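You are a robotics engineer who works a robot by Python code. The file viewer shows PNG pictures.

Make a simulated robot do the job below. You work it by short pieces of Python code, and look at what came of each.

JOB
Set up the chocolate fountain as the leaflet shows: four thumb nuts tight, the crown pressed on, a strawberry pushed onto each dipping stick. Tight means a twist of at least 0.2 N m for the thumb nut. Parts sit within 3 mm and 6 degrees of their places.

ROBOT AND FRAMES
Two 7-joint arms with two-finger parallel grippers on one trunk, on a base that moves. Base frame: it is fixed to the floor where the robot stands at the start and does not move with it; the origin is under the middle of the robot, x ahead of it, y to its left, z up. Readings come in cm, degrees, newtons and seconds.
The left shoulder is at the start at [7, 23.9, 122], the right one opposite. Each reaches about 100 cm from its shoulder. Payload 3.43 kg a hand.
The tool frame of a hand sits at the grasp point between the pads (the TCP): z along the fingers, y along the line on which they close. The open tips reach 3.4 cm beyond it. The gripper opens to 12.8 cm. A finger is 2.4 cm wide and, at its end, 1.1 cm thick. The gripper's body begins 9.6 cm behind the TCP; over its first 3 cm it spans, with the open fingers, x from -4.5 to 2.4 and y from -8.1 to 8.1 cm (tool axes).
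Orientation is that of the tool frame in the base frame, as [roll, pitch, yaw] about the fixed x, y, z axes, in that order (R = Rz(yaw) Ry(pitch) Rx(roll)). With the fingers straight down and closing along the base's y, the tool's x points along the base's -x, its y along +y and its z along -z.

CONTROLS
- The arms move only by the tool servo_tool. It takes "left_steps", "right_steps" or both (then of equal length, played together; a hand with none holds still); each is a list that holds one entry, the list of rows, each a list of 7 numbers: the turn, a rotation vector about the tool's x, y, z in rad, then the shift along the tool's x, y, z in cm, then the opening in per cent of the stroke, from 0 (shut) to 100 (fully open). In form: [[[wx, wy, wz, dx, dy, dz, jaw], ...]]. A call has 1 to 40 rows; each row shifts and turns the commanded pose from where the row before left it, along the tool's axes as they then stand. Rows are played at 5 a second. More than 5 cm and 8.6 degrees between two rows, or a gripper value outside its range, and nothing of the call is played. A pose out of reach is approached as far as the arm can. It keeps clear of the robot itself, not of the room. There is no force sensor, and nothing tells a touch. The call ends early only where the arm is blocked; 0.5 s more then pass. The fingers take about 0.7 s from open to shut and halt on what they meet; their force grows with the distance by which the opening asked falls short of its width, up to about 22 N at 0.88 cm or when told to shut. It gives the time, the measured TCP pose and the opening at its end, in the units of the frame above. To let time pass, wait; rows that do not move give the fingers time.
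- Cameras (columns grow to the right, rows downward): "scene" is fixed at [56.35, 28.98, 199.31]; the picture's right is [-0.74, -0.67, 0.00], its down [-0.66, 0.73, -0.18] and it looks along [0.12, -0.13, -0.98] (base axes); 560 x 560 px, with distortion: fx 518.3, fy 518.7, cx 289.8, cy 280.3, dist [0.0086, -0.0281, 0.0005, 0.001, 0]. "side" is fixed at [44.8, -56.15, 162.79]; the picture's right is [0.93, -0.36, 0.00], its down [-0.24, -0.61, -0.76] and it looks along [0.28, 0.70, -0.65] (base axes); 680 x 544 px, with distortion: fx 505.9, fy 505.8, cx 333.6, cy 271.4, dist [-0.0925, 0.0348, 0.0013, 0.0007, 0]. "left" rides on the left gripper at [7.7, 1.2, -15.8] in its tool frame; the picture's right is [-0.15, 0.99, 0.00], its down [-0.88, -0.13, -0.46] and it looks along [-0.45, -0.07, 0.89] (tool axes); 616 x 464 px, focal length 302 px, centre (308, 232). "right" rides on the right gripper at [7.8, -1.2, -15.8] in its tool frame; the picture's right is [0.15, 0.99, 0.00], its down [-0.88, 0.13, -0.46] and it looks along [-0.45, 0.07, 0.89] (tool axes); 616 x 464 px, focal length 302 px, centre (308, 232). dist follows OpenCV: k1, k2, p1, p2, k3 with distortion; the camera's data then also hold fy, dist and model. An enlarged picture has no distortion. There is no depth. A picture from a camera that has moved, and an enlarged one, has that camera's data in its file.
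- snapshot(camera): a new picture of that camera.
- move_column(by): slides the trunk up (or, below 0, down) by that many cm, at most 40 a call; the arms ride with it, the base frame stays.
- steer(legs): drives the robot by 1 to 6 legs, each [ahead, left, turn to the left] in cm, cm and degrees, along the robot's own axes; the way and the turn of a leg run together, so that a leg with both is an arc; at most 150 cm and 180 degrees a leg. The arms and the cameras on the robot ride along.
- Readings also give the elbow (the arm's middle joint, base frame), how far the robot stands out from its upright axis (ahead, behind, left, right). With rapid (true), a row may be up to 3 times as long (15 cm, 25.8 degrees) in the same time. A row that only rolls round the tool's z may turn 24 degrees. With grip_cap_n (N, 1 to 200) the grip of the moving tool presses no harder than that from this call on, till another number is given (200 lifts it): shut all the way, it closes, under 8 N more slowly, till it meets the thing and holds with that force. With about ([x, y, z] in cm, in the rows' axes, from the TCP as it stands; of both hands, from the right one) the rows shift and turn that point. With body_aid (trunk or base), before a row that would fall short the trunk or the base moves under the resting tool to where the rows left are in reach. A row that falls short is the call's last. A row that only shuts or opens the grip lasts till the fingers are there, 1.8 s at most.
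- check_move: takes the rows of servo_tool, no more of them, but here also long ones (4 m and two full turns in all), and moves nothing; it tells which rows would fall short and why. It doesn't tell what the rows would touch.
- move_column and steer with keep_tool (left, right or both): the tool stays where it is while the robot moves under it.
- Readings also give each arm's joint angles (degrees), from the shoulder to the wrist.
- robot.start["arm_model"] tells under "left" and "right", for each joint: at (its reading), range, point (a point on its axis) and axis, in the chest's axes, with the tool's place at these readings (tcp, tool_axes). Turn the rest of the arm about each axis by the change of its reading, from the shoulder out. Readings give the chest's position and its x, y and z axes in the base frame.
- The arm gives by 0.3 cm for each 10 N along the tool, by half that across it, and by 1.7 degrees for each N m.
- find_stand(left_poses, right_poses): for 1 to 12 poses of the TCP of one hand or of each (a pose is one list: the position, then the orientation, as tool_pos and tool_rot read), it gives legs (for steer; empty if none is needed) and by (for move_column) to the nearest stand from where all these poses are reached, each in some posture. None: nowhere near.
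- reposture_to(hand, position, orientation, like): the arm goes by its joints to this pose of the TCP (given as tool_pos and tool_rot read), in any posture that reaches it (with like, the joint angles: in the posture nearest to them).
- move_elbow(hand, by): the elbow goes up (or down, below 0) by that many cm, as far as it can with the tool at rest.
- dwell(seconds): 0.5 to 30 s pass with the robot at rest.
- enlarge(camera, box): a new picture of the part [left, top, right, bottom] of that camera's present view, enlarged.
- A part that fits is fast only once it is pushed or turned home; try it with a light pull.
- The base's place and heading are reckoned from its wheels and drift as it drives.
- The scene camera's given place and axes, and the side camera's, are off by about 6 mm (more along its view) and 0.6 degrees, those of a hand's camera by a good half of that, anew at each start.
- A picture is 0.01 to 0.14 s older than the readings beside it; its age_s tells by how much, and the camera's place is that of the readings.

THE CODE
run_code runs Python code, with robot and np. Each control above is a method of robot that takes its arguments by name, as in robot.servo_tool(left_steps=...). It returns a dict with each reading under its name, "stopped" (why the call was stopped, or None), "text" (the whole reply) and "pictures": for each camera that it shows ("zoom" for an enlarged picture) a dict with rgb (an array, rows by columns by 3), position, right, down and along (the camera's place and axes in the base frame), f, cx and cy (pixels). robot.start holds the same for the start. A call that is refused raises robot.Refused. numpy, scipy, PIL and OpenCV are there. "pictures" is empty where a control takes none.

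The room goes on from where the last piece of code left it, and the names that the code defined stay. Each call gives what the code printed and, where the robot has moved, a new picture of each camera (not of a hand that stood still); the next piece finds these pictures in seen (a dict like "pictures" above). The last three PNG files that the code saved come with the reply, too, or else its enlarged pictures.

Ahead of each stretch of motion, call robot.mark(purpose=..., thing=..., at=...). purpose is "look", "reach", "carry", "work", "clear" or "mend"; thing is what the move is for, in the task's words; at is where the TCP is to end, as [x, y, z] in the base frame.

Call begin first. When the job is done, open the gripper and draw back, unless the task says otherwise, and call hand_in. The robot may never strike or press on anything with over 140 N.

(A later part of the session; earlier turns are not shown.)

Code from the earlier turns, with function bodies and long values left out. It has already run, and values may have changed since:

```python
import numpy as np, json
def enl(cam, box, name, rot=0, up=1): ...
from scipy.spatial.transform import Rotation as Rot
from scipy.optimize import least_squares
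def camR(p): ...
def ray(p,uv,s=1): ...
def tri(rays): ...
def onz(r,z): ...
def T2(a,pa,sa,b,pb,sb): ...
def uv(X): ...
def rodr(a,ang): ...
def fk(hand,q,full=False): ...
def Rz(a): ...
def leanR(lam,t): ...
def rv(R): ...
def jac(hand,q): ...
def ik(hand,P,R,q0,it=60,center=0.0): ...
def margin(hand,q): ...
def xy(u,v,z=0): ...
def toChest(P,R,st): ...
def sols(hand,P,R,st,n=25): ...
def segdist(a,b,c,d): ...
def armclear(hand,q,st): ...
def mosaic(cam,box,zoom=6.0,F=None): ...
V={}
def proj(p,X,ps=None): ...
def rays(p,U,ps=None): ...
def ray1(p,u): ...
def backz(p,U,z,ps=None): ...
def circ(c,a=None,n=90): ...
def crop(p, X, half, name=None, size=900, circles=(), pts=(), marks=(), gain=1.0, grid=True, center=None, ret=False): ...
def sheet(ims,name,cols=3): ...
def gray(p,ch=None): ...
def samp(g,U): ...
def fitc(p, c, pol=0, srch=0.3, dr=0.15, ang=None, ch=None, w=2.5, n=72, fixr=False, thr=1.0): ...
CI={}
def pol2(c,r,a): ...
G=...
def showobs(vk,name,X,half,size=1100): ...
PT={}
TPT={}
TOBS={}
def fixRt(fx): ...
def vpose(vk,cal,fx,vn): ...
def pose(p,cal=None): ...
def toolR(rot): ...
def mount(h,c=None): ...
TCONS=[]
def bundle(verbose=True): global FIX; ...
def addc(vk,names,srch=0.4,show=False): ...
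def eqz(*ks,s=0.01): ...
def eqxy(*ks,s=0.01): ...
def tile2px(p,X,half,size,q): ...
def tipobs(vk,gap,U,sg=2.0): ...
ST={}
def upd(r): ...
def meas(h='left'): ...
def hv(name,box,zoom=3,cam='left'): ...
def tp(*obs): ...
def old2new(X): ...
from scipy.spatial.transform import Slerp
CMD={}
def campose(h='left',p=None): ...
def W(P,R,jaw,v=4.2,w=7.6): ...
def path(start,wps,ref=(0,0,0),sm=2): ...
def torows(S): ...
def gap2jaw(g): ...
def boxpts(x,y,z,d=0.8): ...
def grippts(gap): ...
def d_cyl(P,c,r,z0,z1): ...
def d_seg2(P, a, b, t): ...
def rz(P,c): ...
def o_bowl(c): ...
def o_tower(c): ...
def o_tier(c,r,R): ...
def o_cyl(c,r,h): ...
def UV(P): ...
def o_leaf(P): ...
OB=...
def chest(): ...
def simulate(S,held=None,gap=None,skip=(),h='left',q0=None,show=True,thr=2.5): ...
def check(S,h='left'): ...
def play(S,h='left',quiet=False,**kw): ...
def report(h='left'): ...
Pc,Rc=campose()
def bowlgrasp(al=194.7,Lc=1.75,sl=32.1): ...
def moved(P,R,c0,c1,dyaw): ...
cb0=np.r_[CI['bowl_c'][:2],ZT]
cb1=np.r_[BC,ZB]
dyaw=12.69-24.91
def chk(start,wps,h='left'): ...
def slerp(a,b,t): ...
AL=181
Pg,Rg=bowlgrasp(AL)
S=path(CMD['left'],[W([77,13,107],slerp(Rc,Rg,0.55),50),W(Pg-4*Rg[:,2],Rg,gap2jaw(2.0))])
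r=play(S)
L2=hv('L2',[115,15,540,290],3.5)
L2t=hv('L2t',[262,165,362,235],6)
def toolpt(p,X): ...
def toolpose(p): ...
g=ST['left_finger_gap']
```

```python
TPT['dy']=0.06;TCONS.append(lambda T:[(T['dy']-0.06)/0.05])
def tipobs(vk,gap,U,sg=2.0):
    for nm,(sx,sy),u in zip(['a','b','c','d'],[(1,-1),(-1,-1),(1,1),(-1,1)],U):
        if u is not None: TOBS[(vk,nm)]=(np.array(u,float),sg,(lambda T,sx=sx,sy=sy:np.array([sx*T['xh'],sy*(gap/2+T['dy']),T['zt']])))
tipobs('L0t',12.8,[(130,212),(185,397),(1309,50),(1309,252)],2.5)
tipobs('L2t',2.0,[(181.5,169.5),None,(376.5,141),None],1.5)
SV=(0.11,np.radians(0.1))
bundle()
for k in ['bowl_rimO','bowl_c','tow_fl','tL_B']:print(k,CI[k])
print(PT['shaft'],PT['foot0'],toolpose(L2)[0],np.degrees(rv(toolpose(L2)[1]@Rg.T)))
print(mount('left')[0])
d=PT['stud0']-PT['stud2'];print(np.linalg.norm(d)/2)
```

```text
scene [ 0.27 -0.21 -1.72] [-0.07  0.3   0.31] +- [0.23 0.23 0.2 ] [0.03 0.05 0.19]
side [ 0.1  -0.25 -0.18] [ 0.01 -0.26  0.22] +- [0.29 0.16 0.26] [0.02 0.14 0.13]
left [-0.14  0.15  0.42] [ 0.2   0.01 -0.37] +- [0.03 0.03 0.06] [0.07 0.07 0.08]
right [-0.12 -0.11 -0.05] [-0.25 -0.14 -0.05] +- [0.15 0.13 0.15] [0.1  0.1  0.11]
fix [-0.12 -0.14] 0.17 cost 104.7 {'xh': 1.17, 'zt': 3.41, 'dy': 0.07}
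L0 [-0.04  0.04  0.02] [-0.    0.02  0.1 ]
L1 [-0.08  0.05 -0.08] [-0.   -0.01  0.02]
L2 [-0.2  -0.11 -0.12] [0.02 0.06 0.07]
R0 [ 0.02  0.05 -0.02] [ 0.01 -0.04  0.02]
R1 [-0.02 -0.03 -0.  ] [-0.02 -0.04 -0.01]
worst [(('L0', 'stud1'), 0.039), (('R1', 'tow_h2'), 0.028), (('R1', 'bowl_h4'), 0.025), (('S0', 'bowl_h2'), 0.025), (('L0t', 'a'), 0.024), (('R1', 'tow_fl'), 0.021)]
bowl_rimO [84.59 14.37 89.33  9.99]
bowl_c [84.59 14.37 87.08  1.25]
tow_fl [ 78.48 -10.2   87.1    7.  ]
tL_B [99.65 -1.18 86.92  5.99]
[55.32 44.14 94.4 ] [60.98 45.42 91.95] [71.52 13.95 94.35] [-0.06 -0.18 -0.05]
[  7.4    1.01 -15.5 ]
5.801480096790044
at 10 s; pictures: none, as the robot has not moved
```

```python
def sync(p,h='left'):
    P,R=toolpose(p);P0,R0,j=CMD[h];print('sync',P-P0,np.degrees(rv(R@R0.T)));CMD[h]=(P,R,j)
def jaw(j,n=1,h='left',**kw):
    P,R,_=CMD[h];r=upd(robot.servo_tool(**{h+'_steps':[[[0,0,0,0,0,0,float(j)]]*n]},**kw));CMD[h]=(P,R,j);print('gap',ST[h+'_finger_gap'],r['stopped']);return r
sync(L2);ZT=86.76
BC=PT['shaft'][:2].copy();ZB=91.93
OB['bowl']=o_bowl([*CI['bowl_c'][:2],ZT])
Pg,Rg=bowlgrasp(AL,1.8)
S=path(CMD['left'],[W(Pg-2.0*Rg[:,2],Rg,gap2jaw(1.3),v=1.3),W(Pg,Rg,gap2jaw(0.9),v=0.8)])
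simulate(S);play(S)
jaw(0,2);report()
```

```text
sync [-0.25 -0.25  0.25] [-0.06 -0.18 -0.05]
rows 7 ikerr 0.01 margins [ 98  73  30   7 148  54 170] qend [  70   70 -117  130   14  -57    2] elbow [ 50.  40. 128.] 
  near: [('fing', 'tray', 0.22, 7), ('fing', 'bowl', 0.25, 7)]
t 11.6 cmd [73.92 14.19 90.68] read-cmd [0.01 0.03 0.01] [-0.3 -0.  -0.2] cam-cmd [ 0.09 -0.08  0.14] [-0.27 -0.06 -0.08] gap 1.04 
  q [71.2, 70.6, -119.2, 130.8, 13.2, -57.0, 2.9] elbow [49.77, 40.36, 128.89] chest [28.08, -23.01, 135.7]
gap 0.44 None
t 12.3 cmd [73.92 14.19 90.68] read-cmd [ 0.16  0.09 -0.05] [-0.1 -0.  -0. ] cam-cmd [ 0.01 -0.07  0.07] [-0.28 -0.02  0.04] gap 0.44 
  q [71.3, 70.5, -119.1, 130.8, 13.5, -57.2, 2.9] elbow [49.77, 40.36, 128.89] chest [28.09, -23.04, 135.7]
at 12 s; pictures: scene, left, side
```

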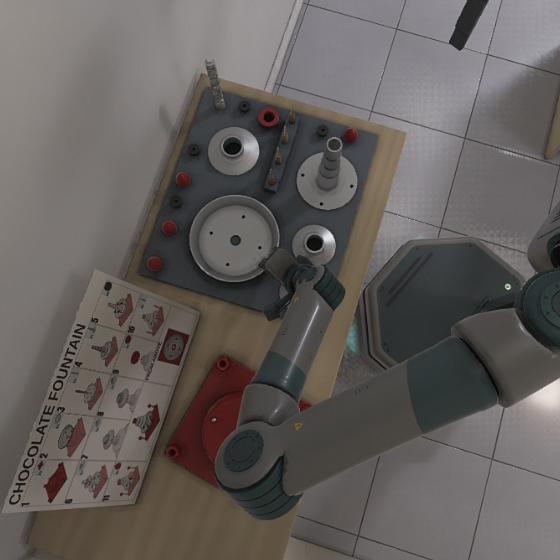

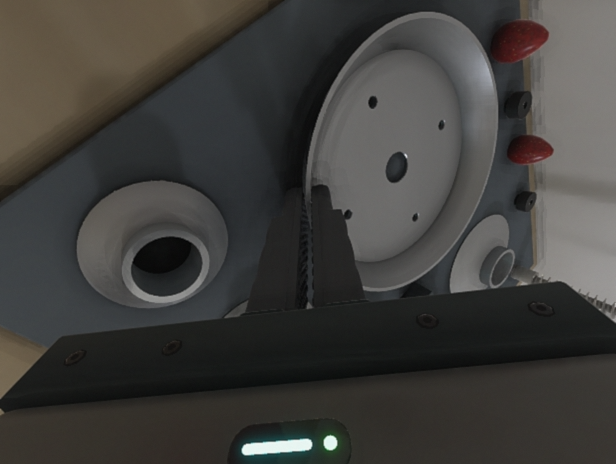

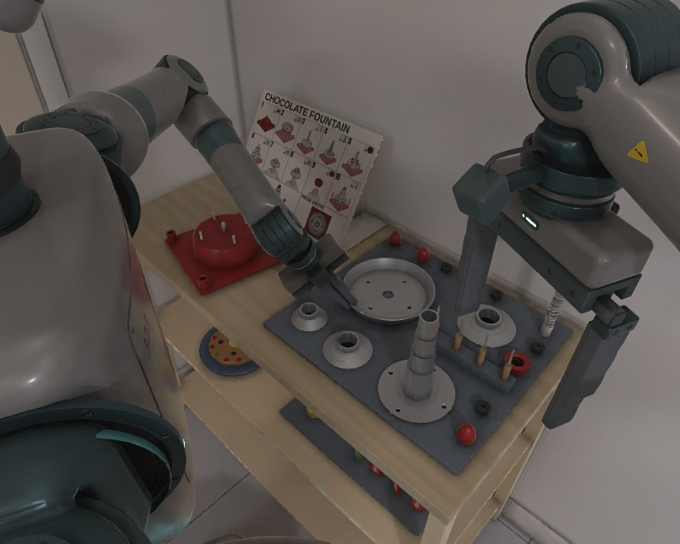

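```python
_pose0=pose
def pose(p,cal=None): return p['_ps'] if '_ps' in p else _pose0(p)
def inframe(p,T):
    gray(p);o,R=pose(p);q=dict(p);q['_ps']=(T[1].T@(o-T[0]),T[1].T@R);return q
def mul(A,B): return (A[0]+A[1]@B[0],A[1]@B[1])
def inv(A): return (-A[1].T@A[0],A[1].T)
I4=(np.zeros(3),np.eye(3))
def edges(p,T,model,srch,minfrac=0.3,verbose=False):
    q=inframe(p,T);out=[]
    for m in model:
        c=np.array(m['c'],float);u=proj(q,c[:3])[0];hh,ww=p['rgb'].shape[:2]
        if m.get('ch') is not None: q['_g%s'%m['ch']]=gray(p,m['ch'])
        n=120 if c[3]>3 else 48
        cc,E,info=fitc(q,c,m['pol'],srch=srch,dr=m.get('dr',0.01*c[3]+0.01)*(1 if srch<0.2 else 2),ch=m.get('ch'),n=n,ang=m.get('ang'),thr=m.get('thr',1.0),w=2.0)
        ok=cc is not None and info[0]>=n*minfrac*m.get('fr',1) and info[1]<0.5
        if verbose: print('   ',m.get('n'),None if cc is None else cc-c,info,ok)
        if ok: out.append((m,E))
    return out
def fitpose(data,T,prior=(0.5,3.0),center=None,free=None):
    # data: list of (view, [(m,E)])
    c0=np.zeros(3) if center is None else np.array(center,float)
    def mk(x):
        Rd=Rot.from_rotvec(x[3:]).as_matrix();return mul(T,(x[:3]+c0-Rd@c0,Rd))
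    pre=[(p,pose(p),L) for p,L in data];sg=np.r_[np.broadcast_to(prior[0],3),np.radians(np.broadcast_to(prior[1],3))]
    def res(x,rep=False):
        Tn=mk(x);out=[];rp=[]
        for p,(o,R),L in pre:
            ps=(Tn[1].T@(o-Tn[0]),Tn[1].T@R)
            for m,E in L:
                c=m['c'];X=backz(p,E,c[2],ps);e=np.hypot(X[:,0]-c[0],X[:,1]-c[1])-c[3]
                rp.append((m.get('n'),round(float(np.sqrt((e**2).mean())),3)))
                if m.get('freer',c[3]<0.7): e=e-e.mean()
                out.append(e/np.hypot(0.5*np.linalg.norm(ps[0]-c[:3])/p['f'],0.006)*np.sqrt(6/len(e)))
        return rp if rep else np.concatenate(out+[x/sg])
    s=least_squares(res,np.zeros(6),loss='soft_l1',f_scale=1.5,x_scale=sg)
    sd=np.sqrt(np.diag(np.linalg.pinv(s.jac.T@s.jac)));sd[3:]=np.degrees(sd[3:])
    return mk(s.x),sd,res(s.x,True)
def track(views,model,T,srch=0.4,prior=(0.5,3.0),center=None,verbose=False,name=None):
    Tn=T
    for s in (srch,0.06):
        data=[(p,edges(p,Tn,model,s,verbose=verbose)) for p in views];Tn,sd,rp=fitpose(data,T,prior,center)
    print('track d',Tn[0]-T[0] if center is None else mul(Tn,(np.array(center),np.eye(3)))[0]-mul(T,(np.array(center),np.eye(3)))[0],np.degrees(rv(Tn[1]@T[1].T)),'sd',sd,rp)
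    for p,L in data: p.setdefault('_E',[]).extend(E for m,E in L)
    return Tn
def lm(*names):
    return [dict(n=k,c=CI[k].copy(),pol=G[k][1],ch=(0 if k.startswith('sock') else G[k][2]),thr=0.6) for k in names]
def localize(p,model,srch=0.4,verbose=False,prior=(0.15,0.15)):
    o,R=pose(p);T=track([p],model,I4,srch,prior,center=toolpose(p)[0],verbose=verbose)
    p['_ps']=mul(inv(T),(o,R));return toolpose(p)
def over(p,X,half,name=None,size=900,gain=1.3,**kw): return crop(p,X,half,name,size=size,pts=p.get('_E',[]),gain=gain,**kw)
# bowl model: origin at the bottom centre, x through a hole
MB=[dict(n='rim',c=np.array([0,0,2.57,9.99]),pol=-1),dict(n='rimI',c=np.array([0,0,2.57,9.68]),pol=1),dict(n='c',c=np.array([0,0,.32,1.25]),pol=1)]+[dict(n='h%d'%i,c=np.r_[pol2([0,0],5.8,90*i),.32,.4],pol=1) for i in range(4)]
TB0=(np.r_[CI['bowl_c'][:2],ZT],Rz(24.85))
def fixv(cam,X,half,zoom=6):
    p=dict(robot.start['pictures'][cam]);ref=V['S0'] if cam=='scene' else V['D0']
    o,R=pose(ref);Y=(np.array(X)-o)@R;x,y=Y[0]/Y[2],Y[1]/Y[2];r2=x*x+y*y;k=p['dist'];d=1+k[0]*r2+k[1]*r2*r2
    u,v=p['f']*x*d+p['cx'],p['f']*y*d+p['cy'];h=half*p['f']/Y[2]
    return mosaic(cam,[u-h,v-h,u+h,v+h],zoom)
def handv(X,half,zoom=4,T=None):
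    p=robot.snapshot(camera='left')['pictures']['left'];p['cam']='left';o,R=pose(p)
    U=proj(p,np.vstack([np.array(X)+half*np.array(d) for d in[(1,0,0),(-1,0,0),(0,1,0),(0,-1,0)]]))
    return mosaic('left',[max(0,U[:,0].min()),max(0,U[:,1].min()),min(616,U[:,0].max()),min(464,U[:,1].max())],zoom)
L3=hv('L3',[70,5,545,312],3)
P,R=localize(L3,lm('tS_I','tS_B','tL_I','nut1','nut2'));print('tool',P-CMD['left'][0],np.degrees(rv(R@CMD['left'][1].T)))
TB=track([L3],MB,TB0);
s=fixv('scene',TB0[0],11);TBs=track([s],MB,TB0,prior=([.5,.5,.02],[.5,.5,3]))
over(L3,[80,14,88],18,'a.png')
```

```text
track d [ 0.07 -0.05  0.02] [-0.12 -0.06 -0.14] sd [0.   0.01 0.01 0.02 0.03 0.02] [('tS_I', 0.003), ('tS_B', 0.003), ('tL_I', 0.007), ('nut1', 0.015), ('nut2', 0.025)]
tool [-0.06 -0.02  0.04] [-0.16  0.04  0.18]
track d [ 0.   -0.02 -0.01] [-0.02 -0.02 -0.12] sd [0.01 0.01 0.01 0.04 0.04 0.05] [('rim', 0.007), ('rimI', 0.008), ('c', 0.013), ('h0', 0.02), ('h1', 0.01), ('h2', 0.013), ('h3', 0.02)]
track d [ 0.   -0.01 -0.  ] [-0.07  0.13 -0.13] sd [0.01 0.01 0.02 0.16 0.2  0.06] [('rim', 0.008), ('rimI', 0.007), ('c', 0.015), ('h0', 0.016), ('h1', 0.023), ('h2', 0.021), ('h3', 0.015)]
at 12 s; pictures: a.png
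```

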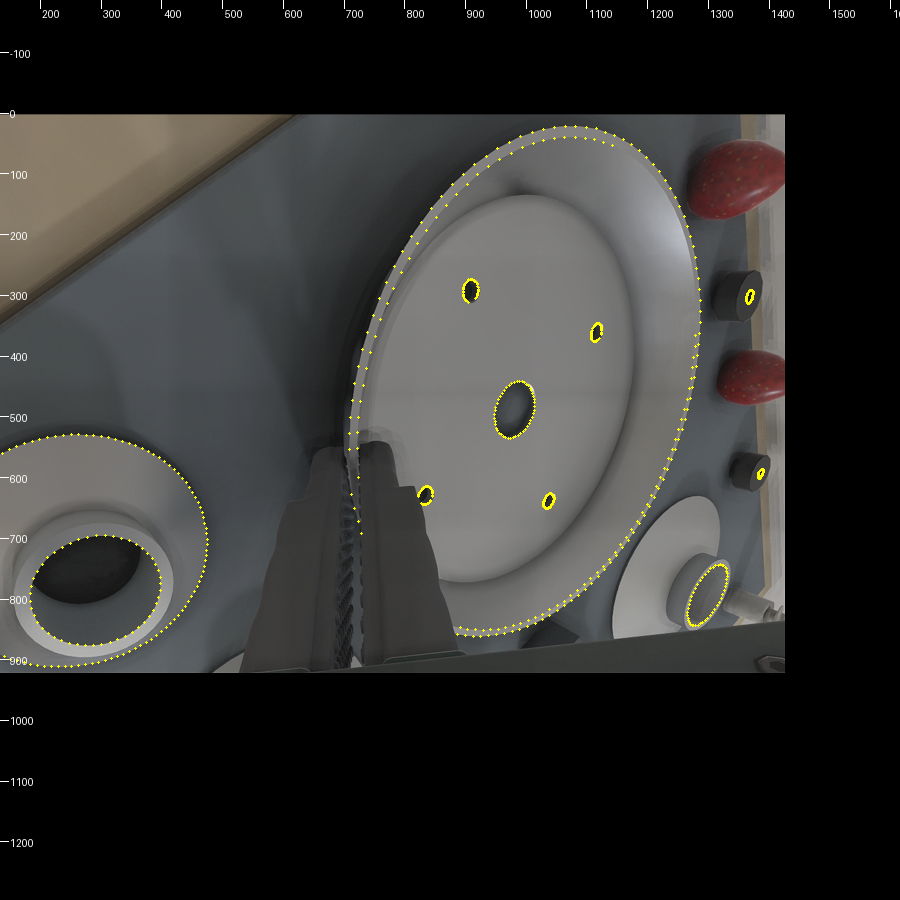

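```python
sync(L3);HB=mul(inv(toolpose(L3)),TB)
TB1=(np.r_[BC,ZB],Rz(12.69))
Pp,Rp=mul(TB1,inv(HB))
robot.mark(purpose='carry',thing='bowl',at=Pp.round(1).tolist())
P,R,_=CMD['left']
S=path(CMD['left'],[W(P+[0,0,1],R,0,v=0.7),W(P+[0,0.3,4.5],R,0,v=1.5)]);simulate(S,skip=['bowl']);play(S)
L4=hv('L4',[70,5,545,312],3)
P,R=localize(L4,lm('tS_I','tS_B'),prior=(0.12,0.12));print('tool',P-CMD['left'][0],np.degrees(rv(R@CMD['left'][1].T)))
TB=track([L4],MB,mul((P,R),HB),srch=0.7,prior=(1,6))
over(L4,[80,14,92],18,'a.png')
```

```text
sync [-0.06 -0.02  0.04] [-0.16  0.04  0.18]
rows 6 ikerr 0.01 margins [ 93  73  28   9 143  56 169] qend [  77   74 -118  135   21  -59   -2] elbow [ 48.  41. 131.] 
  near: [('fing', 'tray', 0.49, 0)]
t 14.0 cmd [73.86 14.46 95.22] read-cmd [ 0.14  0.04 -0.21] [ 0.25  0.36 -0.18] cam-cmd [ 0.    0.15 -0.24] [ 0.21  0.32 -0.09] gap 0.45 
  q [76.1, 73.8, -117.4, 135.4, 20.6, -59.7, -2.6] elbow [48.36, 41.43, 130.98] chest [28.11, -22.98, 135.7]
track d [ 0.02  0.19 -0.04] [-0.02 -0.02 -0.02] sd [0.01 0.02 0.03 0.1  0.1  0.12] [('tS_I', 0.003), ('tS_B', 0.004)]
tool [-0.02 -0.04 -0.2 ] [ 0.23  0.34 -0.07]
track d [-0.04 -0.06 -0.17] [ 0.17  1.26 -0.21] sd [0.02 0.02 0.02 0.08 0.08 0.06] [('c', 0.011), ('h0', 0.02), ('h1', 0.011), ('h2', 0.04), ('h3', 0.016)]
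at 14 s; pictures: scene, left, side, a.png
```

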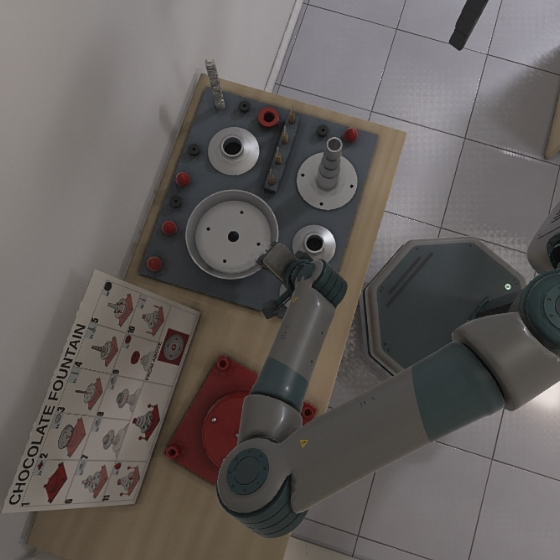

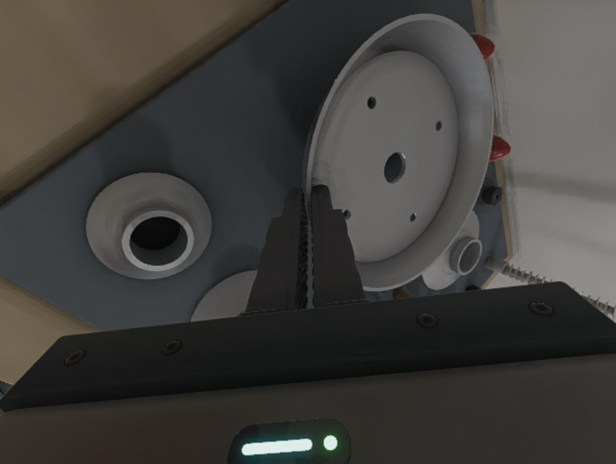

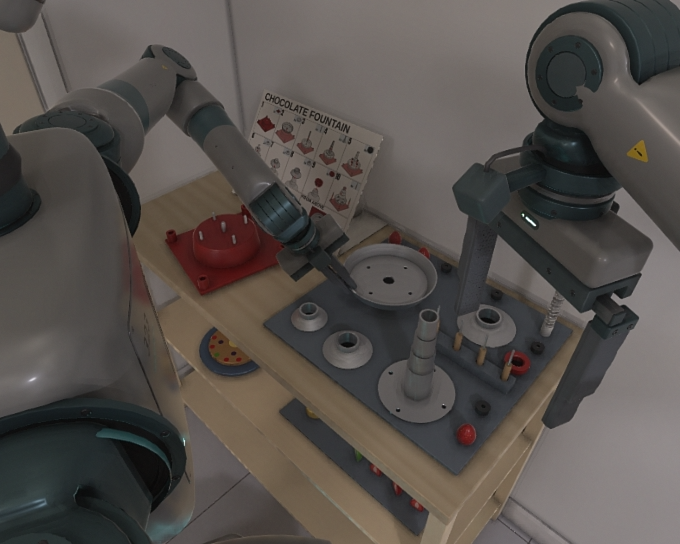

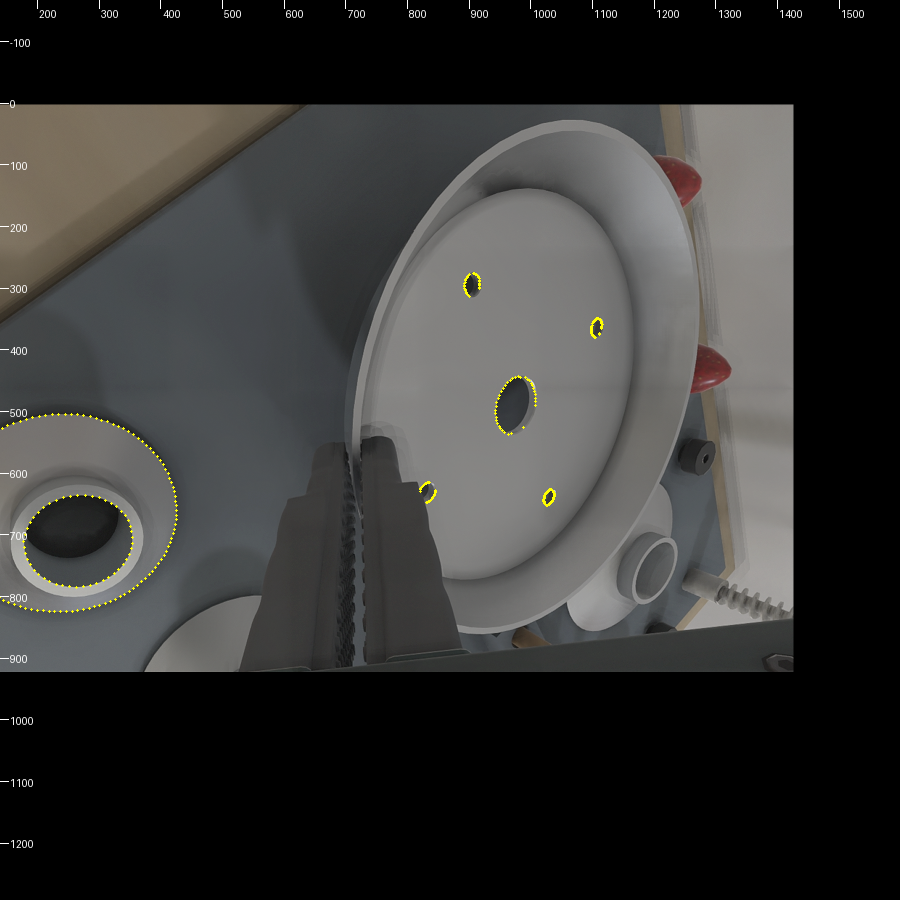

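```python
def edges(p,T,model,srch,minfrac=0.3,verbose=False,maxsd=0.5):
    q=inframe(p,T);out=[]
    for m in model:
        if 'cams' in m and p['cam'] not in m['cams']: continue
        c=np.array(m['c'],float)
        if m.get('ch') is not None: q['_g%s'%m['ch']]=gray(p,m['ch'])
        n=120 if c[3]>3 else 48
        ang=m.get('ang');
        if callable(ang): ang=ang(q)
        cc,E,info=fitc(q,c,m['pol'],srch=srch,dr=m.get('dr',0.01*c[3]+0.01)*(1 if srch<0.2 else 2),ch=m.get('ch'),n=n,ang=ang,thr=m.get('thr',1.0),w=2.0)
        fr=1 if ang is None else sum(b-a for a,b in ang)/360
        ok=cc is not None and info[0]>=n*minfrac*fr and info[1]<maxsd
        if verbose: print('   ',m.get('n'),None if cc is None else cc-c,info,ok)
        if ok: out.append((m,E))
    return out
def track(views,model,T,srch=0.4,prior=(0.5,3.0),center=None,verbose=False,quiet=False):
    Tn=T
    for s,ms in ((srch,0.8),(min(srch,0.15),0.8),(0.06,0.7),(0.04,0.55)):
        data=[(p,edges(p,Tn,model,s,verbose=verbose and s==0.04,maxsd=ms)) for p in views];Tn,sd,rp=fitpose(data,T,prior,center)
    c=np.zeros(3) if center is None else np.array(center)
    if not quiet: print('track d',Tn[0]+Tn[1]@c-T[0]-T[1]@c,np.degrees(rv(Tn[1]@T[1].T)),'sd',sd,rp)
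    for p,L in data: p.setdefault('_E',[]).extend(E for m,E in L)
    return Tn
def desc(T): return '%s tilt %s yaw %.2f'%(T[0],np.degrees(T[1][:2,2]).round(2),np.degrees(np.arctan2(T[1][1,0],T[1][0,0])))
TB=track([L4],MB,TB,srch=0.2);print(desc(TB))
s=fixv('scene',TB[0],11);d=fixv('side',TB[0]+[0,0,1],11)
TB2=track([s,d],MB,TB,srch=0.2);print(desc(TB2))
HB=mul(inv(toolpose(L4)),TB)
sync(L4)
Pp,Rp=mul(TB1,inv(HB));P,R,_=CMD['left']
ring=lambda r,z,n=36:np.array([[r*np.cos(a),r*np.sin(a),z] for a in np.linspace(0,6.283,n)])
heldB=np.vstack([ring(r,0) for r in(2,4,6,8.5)]+[ring(10,2.5)])@HB[1].T+HB[0]
w=[W(P+[-4,8,5],slerp(R,Rp,0.25),0,v=3),W(Pp+[3,-3,4.2],slerp(R,Rp,0.9),0,v=3),W(Pp+[0,0,3.3],Rp,0,v=2)]
S=path(CMD['left'],w);q=simulate(S,heldB,skip=['bowl']);check(S)
qq=np.array(ST['left_joint angles']);cp,cR=chest()
for P_,R_,_ in S:
    qq,e,pts=ik('left',cR.T@(P_-cp),cR.T@R_,qq);print(qq.round(),(cR@pts[3]+cp).round())
sheet([over(L4,[80,14,92],14,size=600),over(d,TB[0],11,size=600)],'a.png')
```

```text
track d [-0.01  0.01  0.  ] [ 0.03 -0.1   0.03] sd [0.01 0.01 0.01 0.04 0.04 0.05] [('rim', 0.013), ('rimI', 0.014), ('c', 0.012), ('h0', 0.02), ('h1', 0.01), ('h2', 0.045), ('h3', 0.017)]
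[84.51 14.57 90.82] tilt [ 1.48 -0.41] yaw 24.50
track d [-0.01  0.01 -0.01] [ 0.04 -0.03 -0.14] sd [0.   0.   0.01 0.05 0.04 0.05] [('rim', 0.013), ('rimI', 0.014), ('c', 0.031), ('h0', 0.055), ('h1', 0.045), ('h2', 0.043), ('h3', 0.052), ('rim', 0.011), ('rimI', 0.013), ('c', 0.017), ('h0', 0.023), ('h1', 0.021), ('h2', 0.018), ('h3', 0.02)]
[84.51 14.58 90.81] tilt [ 1.45 -0.45] yaw 24.36
sync [-0.02 -0.04 -0.2 ] [ 0.23  0.34 -0.07]
rows 18 ikerr 0.02 margins [80 28 29  7 93 56 89] qend [  14  117 -100  108   58   32  -71] elbow [ 30.  41. 152.] 
  near: [('held', 'stud0', 1.11, 18), ('held', 'stud3', 1.11, 18), ('held', 'stud1', 1.11, 18), ('held', 'stud2', 1.14, 18), ('held', 'shaft', 1.21, 16), ('held', 'leaf', 1.72, 6), ('fing', 'stud2', 2.49, 15)]
every row is in reach
[  76.   74. -117.  135.   21.  -59.   -3.] [ 48.  41. 131.]
[  77.   75. -118.  135.   21.  -59.   -4.] [ 48.  42. 131.]
[  78.   79. -118.  136.   23.  -56.   -8.] [ 45.  42. 132.]
[  81.   85. -118.  137.   26.  -53.  -14.] [ 41.  43. 133.]
[  82.   90. -118.  137.   30.  -50.  -22.] [ 37.  44. 134.]
[  83.   96. -117.  137.   34.  -47.  -29.] [ 33.  44. 134.]
[  82.  101. -116.  136.   36.  -43.  -35.] [ 29.  44. 135.]
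[  80.  105. -115.  135.   39.  -39.  -42.] [ 26.  43. 136.]
[  78.  110. -114.  134.   43.  -34.  -49.] [ 23.  42. 137.]
[  74.  113. -112.  132.   47.  -29.  -56.] [ 21.  41. 138.]
[  69.  116. -110.  130.   52.  -24.  -63.] [ 19.  41. 140.]
[  62.  118. -108.  128.   58.  -17.  -71.] [ 19.  40. 143.]
[  52.  119. -105.  125.   66.   -7.  -78.] [ 20.  40. 146.]
[ 33. 119. -98. 121.  71.   7. -83.] [ 24.  40. 150.]
[ 21. 119. -96. 118.  67.  17. -78.] [ 28.  40. 152.]
[ 17. 119. -97. 114.  63.  24. -75.] [ 29.  40. 152.]
[ 16. 118. -99. 111.  60.  28. -73.] [ 29.  40. 152.]
[  15.  117. -100.  109.   59.   31.  -72.] [ 30.  40. 152.]
[  14.  117. -100.  108.   58.   32.  -71.] [ 30.  41. 152.]
at 14 s; pictures: scene, side, a.png
```

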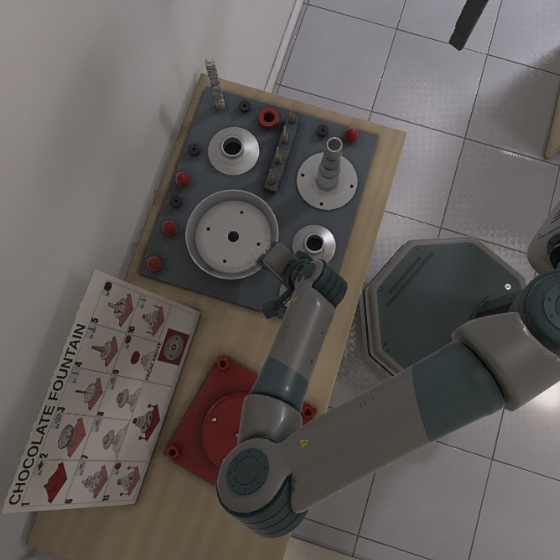

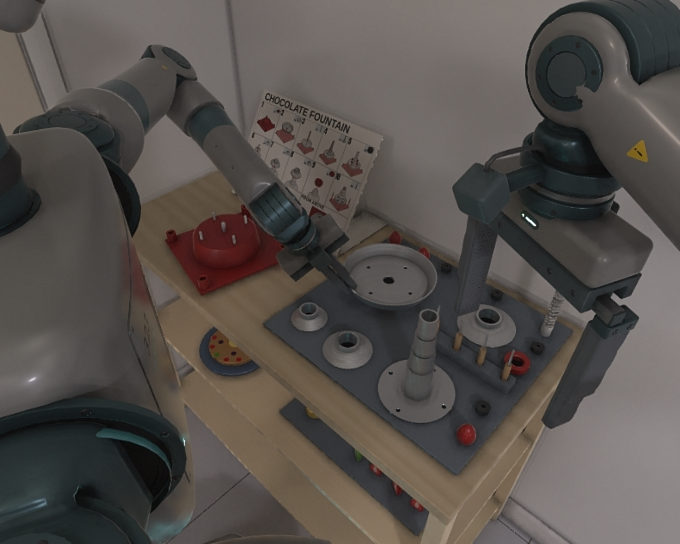

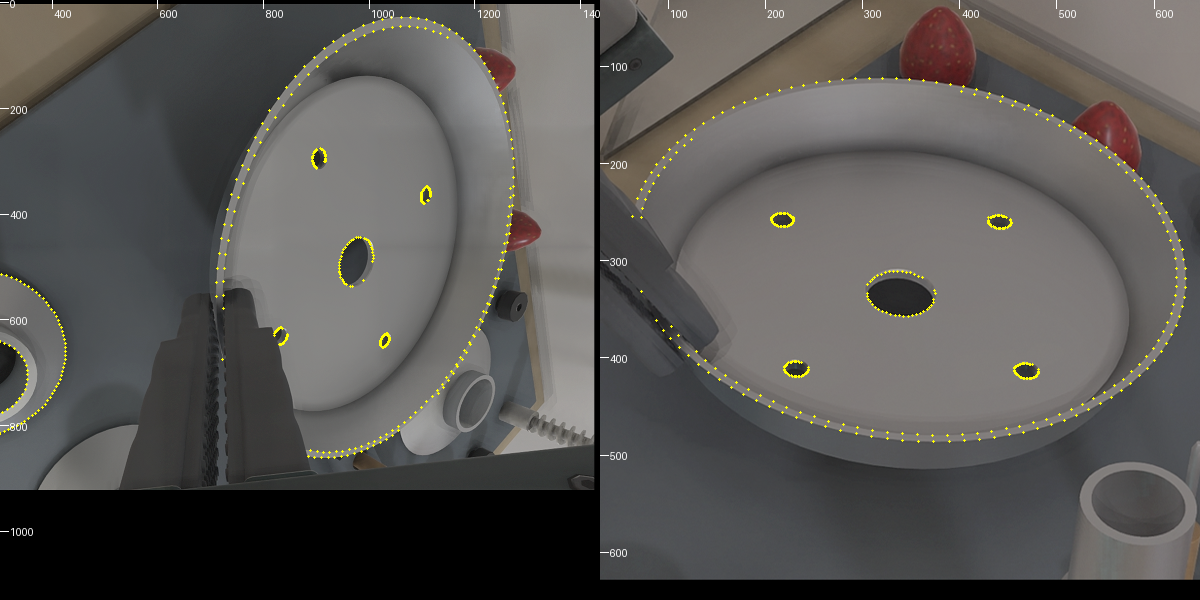

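```python
w=[W(P+[-5.5,7.5,4.8],slerp(R,Rp,0.25),0,v=2.6),W(Pp+[3,-3,4.0],slerp(R,Rp,0.9),0,v=2.6),W(Pp+[0,0,3.1],Rp,0,v=1.6)]
S=path(CMD['left'],w,sm=3);q=simulate(S,heldB,skip=['bowl']);play(S)
```

```text
rows 22 ikerr 0.02 margins [ 87  28  29   5 102  56  98] qend [  21  117 -103  108   53   29  -68] elbow [ 28.  40. 151.] 
  near: [('held', 'stud0', 0.91, 22), ('held', 'stud3', 0.91, 22), ('held', 'stud1', 0.91, 22), ('held', 'stud2', 0.94, 22), ('held', 'shaft', 1.02, 20), ('fing', 'stud2', 2.24, 17)]
t 18.7 cmd [44.75 46.24 98.95] read-cmd [ 0.29  0.16 -0.12] [ 0.12 -0.23  0.19] cam-cmd [ 0.4   0.21 -0.22] [ 0.15 -0.15  0.3 ] gap 0.46 
  q [24.7, 117.4, -104.8, 108.2, 51.4, 26.6, -66.6] elbow [26.19, 40.58, 151.13] chest [27.79, -22.75, 135.98]
at 19 s; pictures: scene, left, side
```

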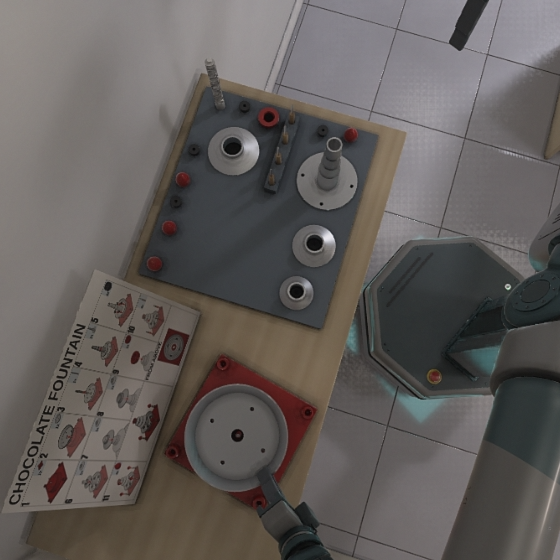

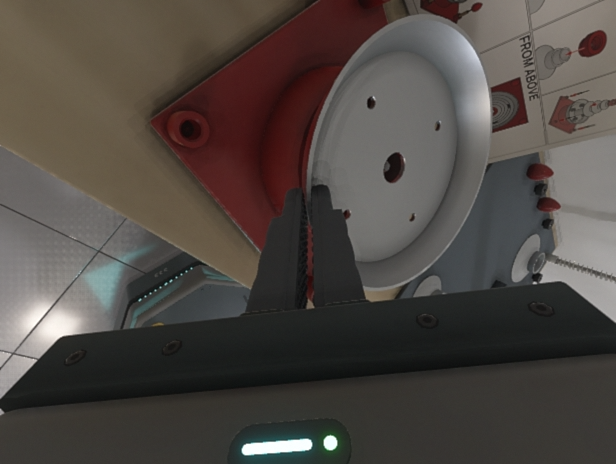

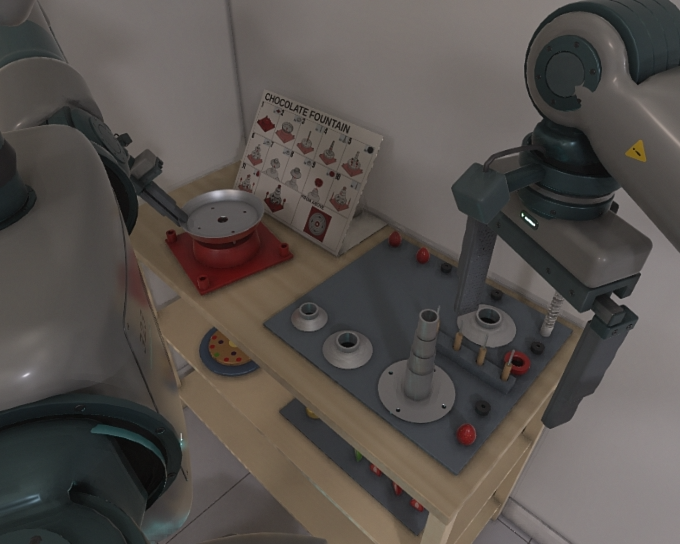

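```python
TB=mul(CMD['left'][:2],HB);TB=(TB[0]+[0.3,0.18,-0.17],TB[1])
s=fixv('scene',TB[0],13);d=fixv('side',TB[0]+[0,0,-1],13)
MB2=[dict(m,cams=(['side','left'] if m['n'] not in('rim','rimI') else ['side','left','scene'])) for m in MB]
TB=track([s,d],MB2,TB,srch=0.4);print(desc(TB),'\ntarget',desc(TB1))
sheet([over(s,TB[0],7.5,size=750,marks=[PT['stud%d'%i] for i in range(4)]+[PT['shaft']]),over(d,TB[0],12,size=750)],'a.png')
V['S5']=s;V['D5']=d
```

```text
track d [-0.23 -0.18 -0.05] [0.22 0.15 0.15] sd [0.   0.01 0.01 0.04 0.05 0.07] [('rim', 0.004), ('rimI', 0.009), ('rim', 0.011), ('rimI', 0.013), ('c', 0.02), ('h0', 0.02), ('h1', 0.014), ('h2', 0.019), ('h3', 0.018)]
[55.39 44.15 94.81] tilt [ 0.15 -0.22] yaw 12.84 
target [55.32 44.14 91.93] tilt [0. 0.] yaw 12.69
at 19 s; pictures: a.png
```

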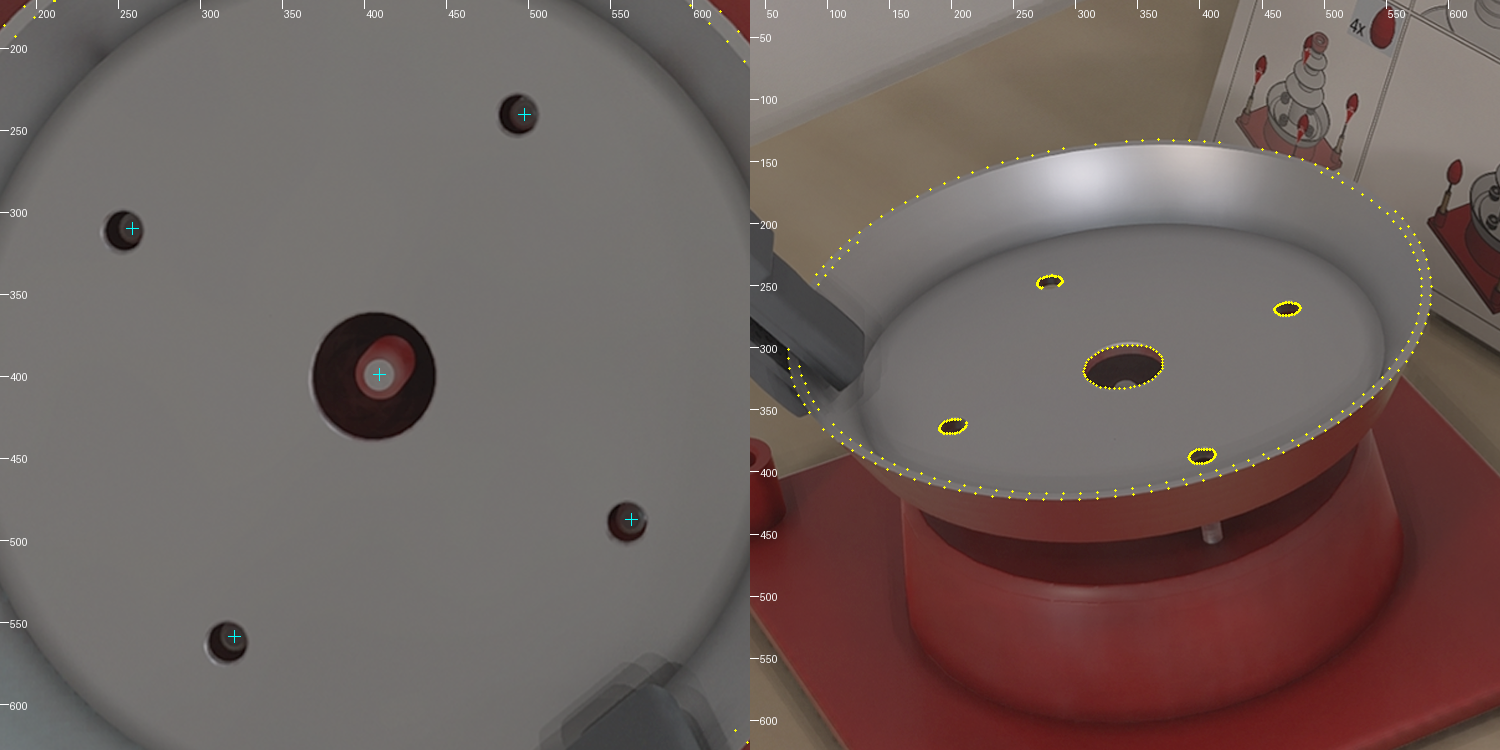

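```python
def objmove(Tnow,Tgoal):
    P,R,j=CMD['left'];return mul(mul(Tgoal,inv(Tnow)),(P,R))
Pa,Ra=objmove(TB,(TB1[0]+[0,0,2.55],TB1[1]));Pb,Rb=objmove(TB,(TB1[0]+[0,0,-0.12],TB1[1]))
S=path(CMD['left'],[W(Pa,Ra,0,v=0.25),W(Pa+[0,0,-0.8],Ra,0,v=0.3),W(Pb,Rb,0,v=0.5)]);play(S)
s=fixv('scene',TB1[0],11);d=fixv('side',TB1[0]+[0,0,1],11)
TB=track([s,d],MB[:2],TB1,srch=0.4,prior=(.5,[3,3,.01]));print(desc(TB))
sheet([over(s,TB[0],7.5,size=750),over(d,TB[0],12,size=750)],'a.png')
```

```text
t 21.2 cmd [44.67 46.28 95.91] read-cmd [ 0.18  0.15 -0.01] [ 0.06 -0.43 -0.06] cam-cmd [0.16 0.2  0.03] [ 0.07 -0.51 -0.  ] gap 0.45 
  q [28.0, 113.7, -109.0, 105.2, 53.3, 27.4, -69.7] elbow [26.59, 41.7, 148.44] chest [27.8, -22.77, 135.99]
track d [-0.11  0.02  0.08] [-0.15 -0.5  -0.  ] sd [0.01 0.01 0.01 0.05 0.07 0.01] [('rim', 0.005), ('rimI', 0.007), ('rim', 0.009), ('rimI', 0.009)]
[55.21 44.16 92.01] tilt [-0.5   0.15] yaw 12.69
at 21 s; pictures: scene, left, side, a.png
```

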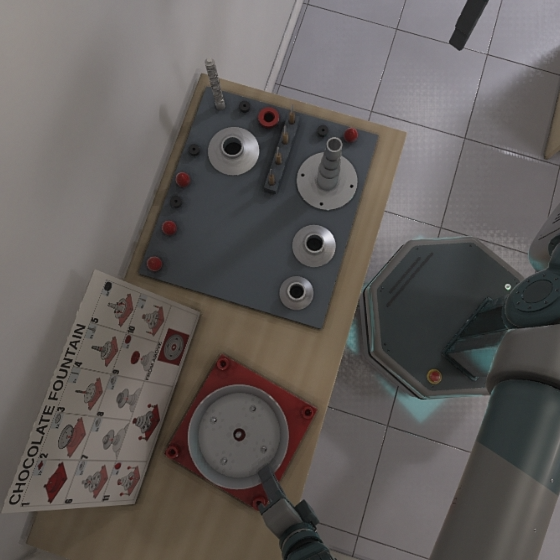

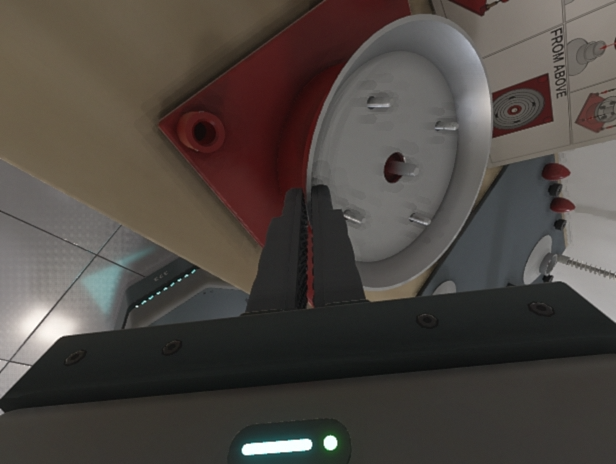

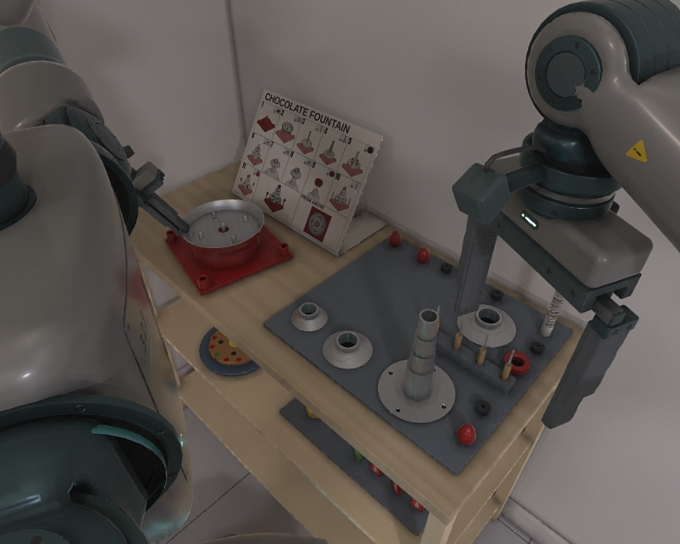

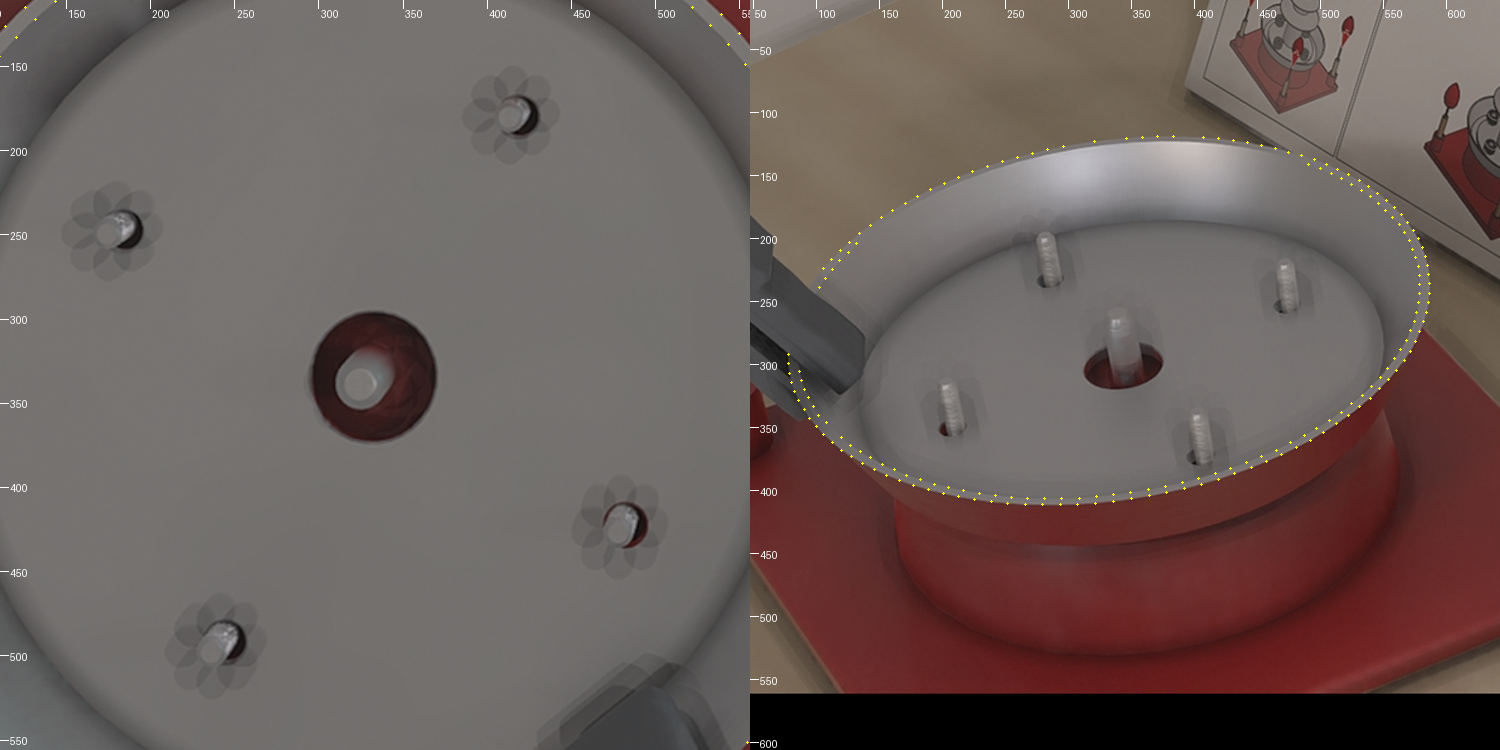

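```python
OB['bowl']=o_bowl([*BC,ZB]);OB['wall']=lambda P:104.5-UV(P)[0]
CI['aug_top']=np.array([109.69,-7.49,105.16,0.48]);OB['aug']=o_cyl([*CI['aug_top'][:2],ZT],1.12,18.4)
for i,c in enumerate([[88.03,-0.19],[90.3,-4.93],[92.46,-9.6],[94.74,-14.35]]): OB['stick%d'%(i+1)]=o_cyl([c[0]-.9,c[1]-.68,ZT],.7,10)
Pm,Rm=meas();Pc,Rc=campose();CMD['left']=((Pm+Pc)/2,slerp(Rm,Rc,.5),0.)
def gp(X,lam,t=23,zr=1.9):
    R=leanR(lam,t);return np.array(X,float)-R[:,2]*zr,R
def trace(S,q0=None,every=2):
    qq=np.array(ST['left_joint angles'] if q0 is None else q0,float);cp,cR=chest()
    for i,(P_,R_,_) in enumerate(S):
        qq,e,pts=ik('left',cR.T@(P_-cp),cR.T@R_,qq)
        if i%every==0: print(i,qq.round().astype(int),(cR@pts[3]+cp).round().astype(int),round(e,1))
P,R,_=CMD['left'];XA=np.r_[CI['aug_top'][:2],101.6]
Pg,Rg=gp(XA,176)
w=[W(P-3.5*R[:,2],R,gap2jaw(1.6),v=2),W(P+[3,-3,9],slerp(R,Rg,0.15),25),W([85,12,110],slerp(R,Rg,0.85),35),W(Pg+[0,0,6.8],Rg,gap2jaw(4.5))]
S=path((P,R,gap2jaw(1.4)),w);q=simulate(S);trace(S);check(S)
for lam in (215,235,250):
    Pp,Rp=gp(np.r_[BC,101.6-ZT+ZB],lam)
    S2=path(S[-1],[W(Pg,Rg,0),W(Pg+[0,0,10],Rg,0),W(Pg+[-15,17,11],slerp(Rg,Rp,.3),0),W(Pp+[0,0,4],Rp,0)]);print(lam);q2=simulate(S2,q0=q,skip=['aug']);trace(S2[-8:],q2)
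```

```text
rows 25 ikerr 13.34 margins [ 0  0 39 10 75 72 50] qend [ -66  147   51   86   89  -43 -122] elbow [ 69.  22. 149.] 
  near: [('fing', 'bowl', 0.44, 2), ('fing', 'base', 1.22, 0), ('fing', 'aug', 1.73, 24), ('fing', 'stud2', 2.18, 0)]
0 [  28  113 -108  105   53   27  -69] [ 27  42 148] 0.0
2 [  26  116 -107  106   51   28  -68] [ 26  41 150] 0.0
4 [ 22 122 -99 113  47  24 -68] [ 26  39 154] 0.0
6 [ 19 125 -87 122  44  13 -70] [ 27  38 157] 0.0
8 [ 16 123 -73 129  43  -1 -72] [ 29  39 156] 0.0
10 [  6 119 -52 133  45 -14 -73] [ 34  40 155] 0.0
12 [-12 117 -26 134  51 -24 -78] [ 41  40 153] 0.0
14 [-32 122   0 131  56 -30 -81] [ 49  37 154] 0.0
16 [-43 136  11 125  61 -27 -83] [ 58  31 157] 0.0
18 [-51 143  23 116  73 -30 -94] [ 63  26 156] 0.0
20 [ -64  143   42  104   80  -43 -107] [ 67  25 150] 0.0
22 [ -66  147   47   94   86  -43 -116] [ 69  23 149] 4.9
24 [ -66  147   50   87   89  -43 -122] [ 69  22 149] 12.3
left hand would fall short: row 21, 22, 23, 24, 25 (row 21: joint 1, 2 at its end (1 is at the shoulder); short by 0.5 cm and 0.0 degrees; another posture of the arm reaches the last pose; with body_aid the robot looks for a place from which the rows are in reach)
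215
rows 24 ikerr 15.38 margins [ 0  0 78 10 74 10 22] qend [ -39   50   69  129   64 -105 -150] elbow [ 19.  36. 116.] 
  near: []
0 [ -21   92   18  132   68  -77 -113] [ 38  44 137] 0.0
2 [ -20   66   37  134   63 -102 -131] [ 31  41 120] 0.0
4 [ -28   55   55  133   62 -108 -142] [ 25  38 115] 0.0
6 [ -32   49   66  130   62 -110 -151] [ 21  35 113] 0.0
235
rows 24 ikerr 15.39 margins [ 0  0 83  9 74  5 46] qend [ -38   53   64  132   57 -110 -126] elbow [ 21.  37. 117.] 
  near: []
0 [-23 103  13 132  68 -72 -92] [ 41  43 144] 0.0
2 [ -19   71   31  135   61 -104 -110] [ 33  42 123] 0.0
4 [ -27   59   49  135   58 -112 -120] [ 27  39 117] 0.0
6 [ -32   52   61  132   56 -114 -128] [ 23  37 115] 0.0
250
rows 24 ikerr 15.39 margins [ 0  0 87  9 74  0 49] qend [ -37   56   60  132   55 -115 -109] elbow [ 22.  38. 118.] 
  near: []
0 [-28 109  14 131  69 -71 -79] [ 44  41 148] 0.0
2 [ 14 102 -25 134  67 -76 -81] [ 35  43 144] 0.0
4 [ 20 116 -45 134  67 -60 -76] [ 30  41 153] 0.0
6 [ 24 123 -58 132  66 -51 -75] [ 27  38 156] 0.0
at 21 s; pictures: scene, side
```

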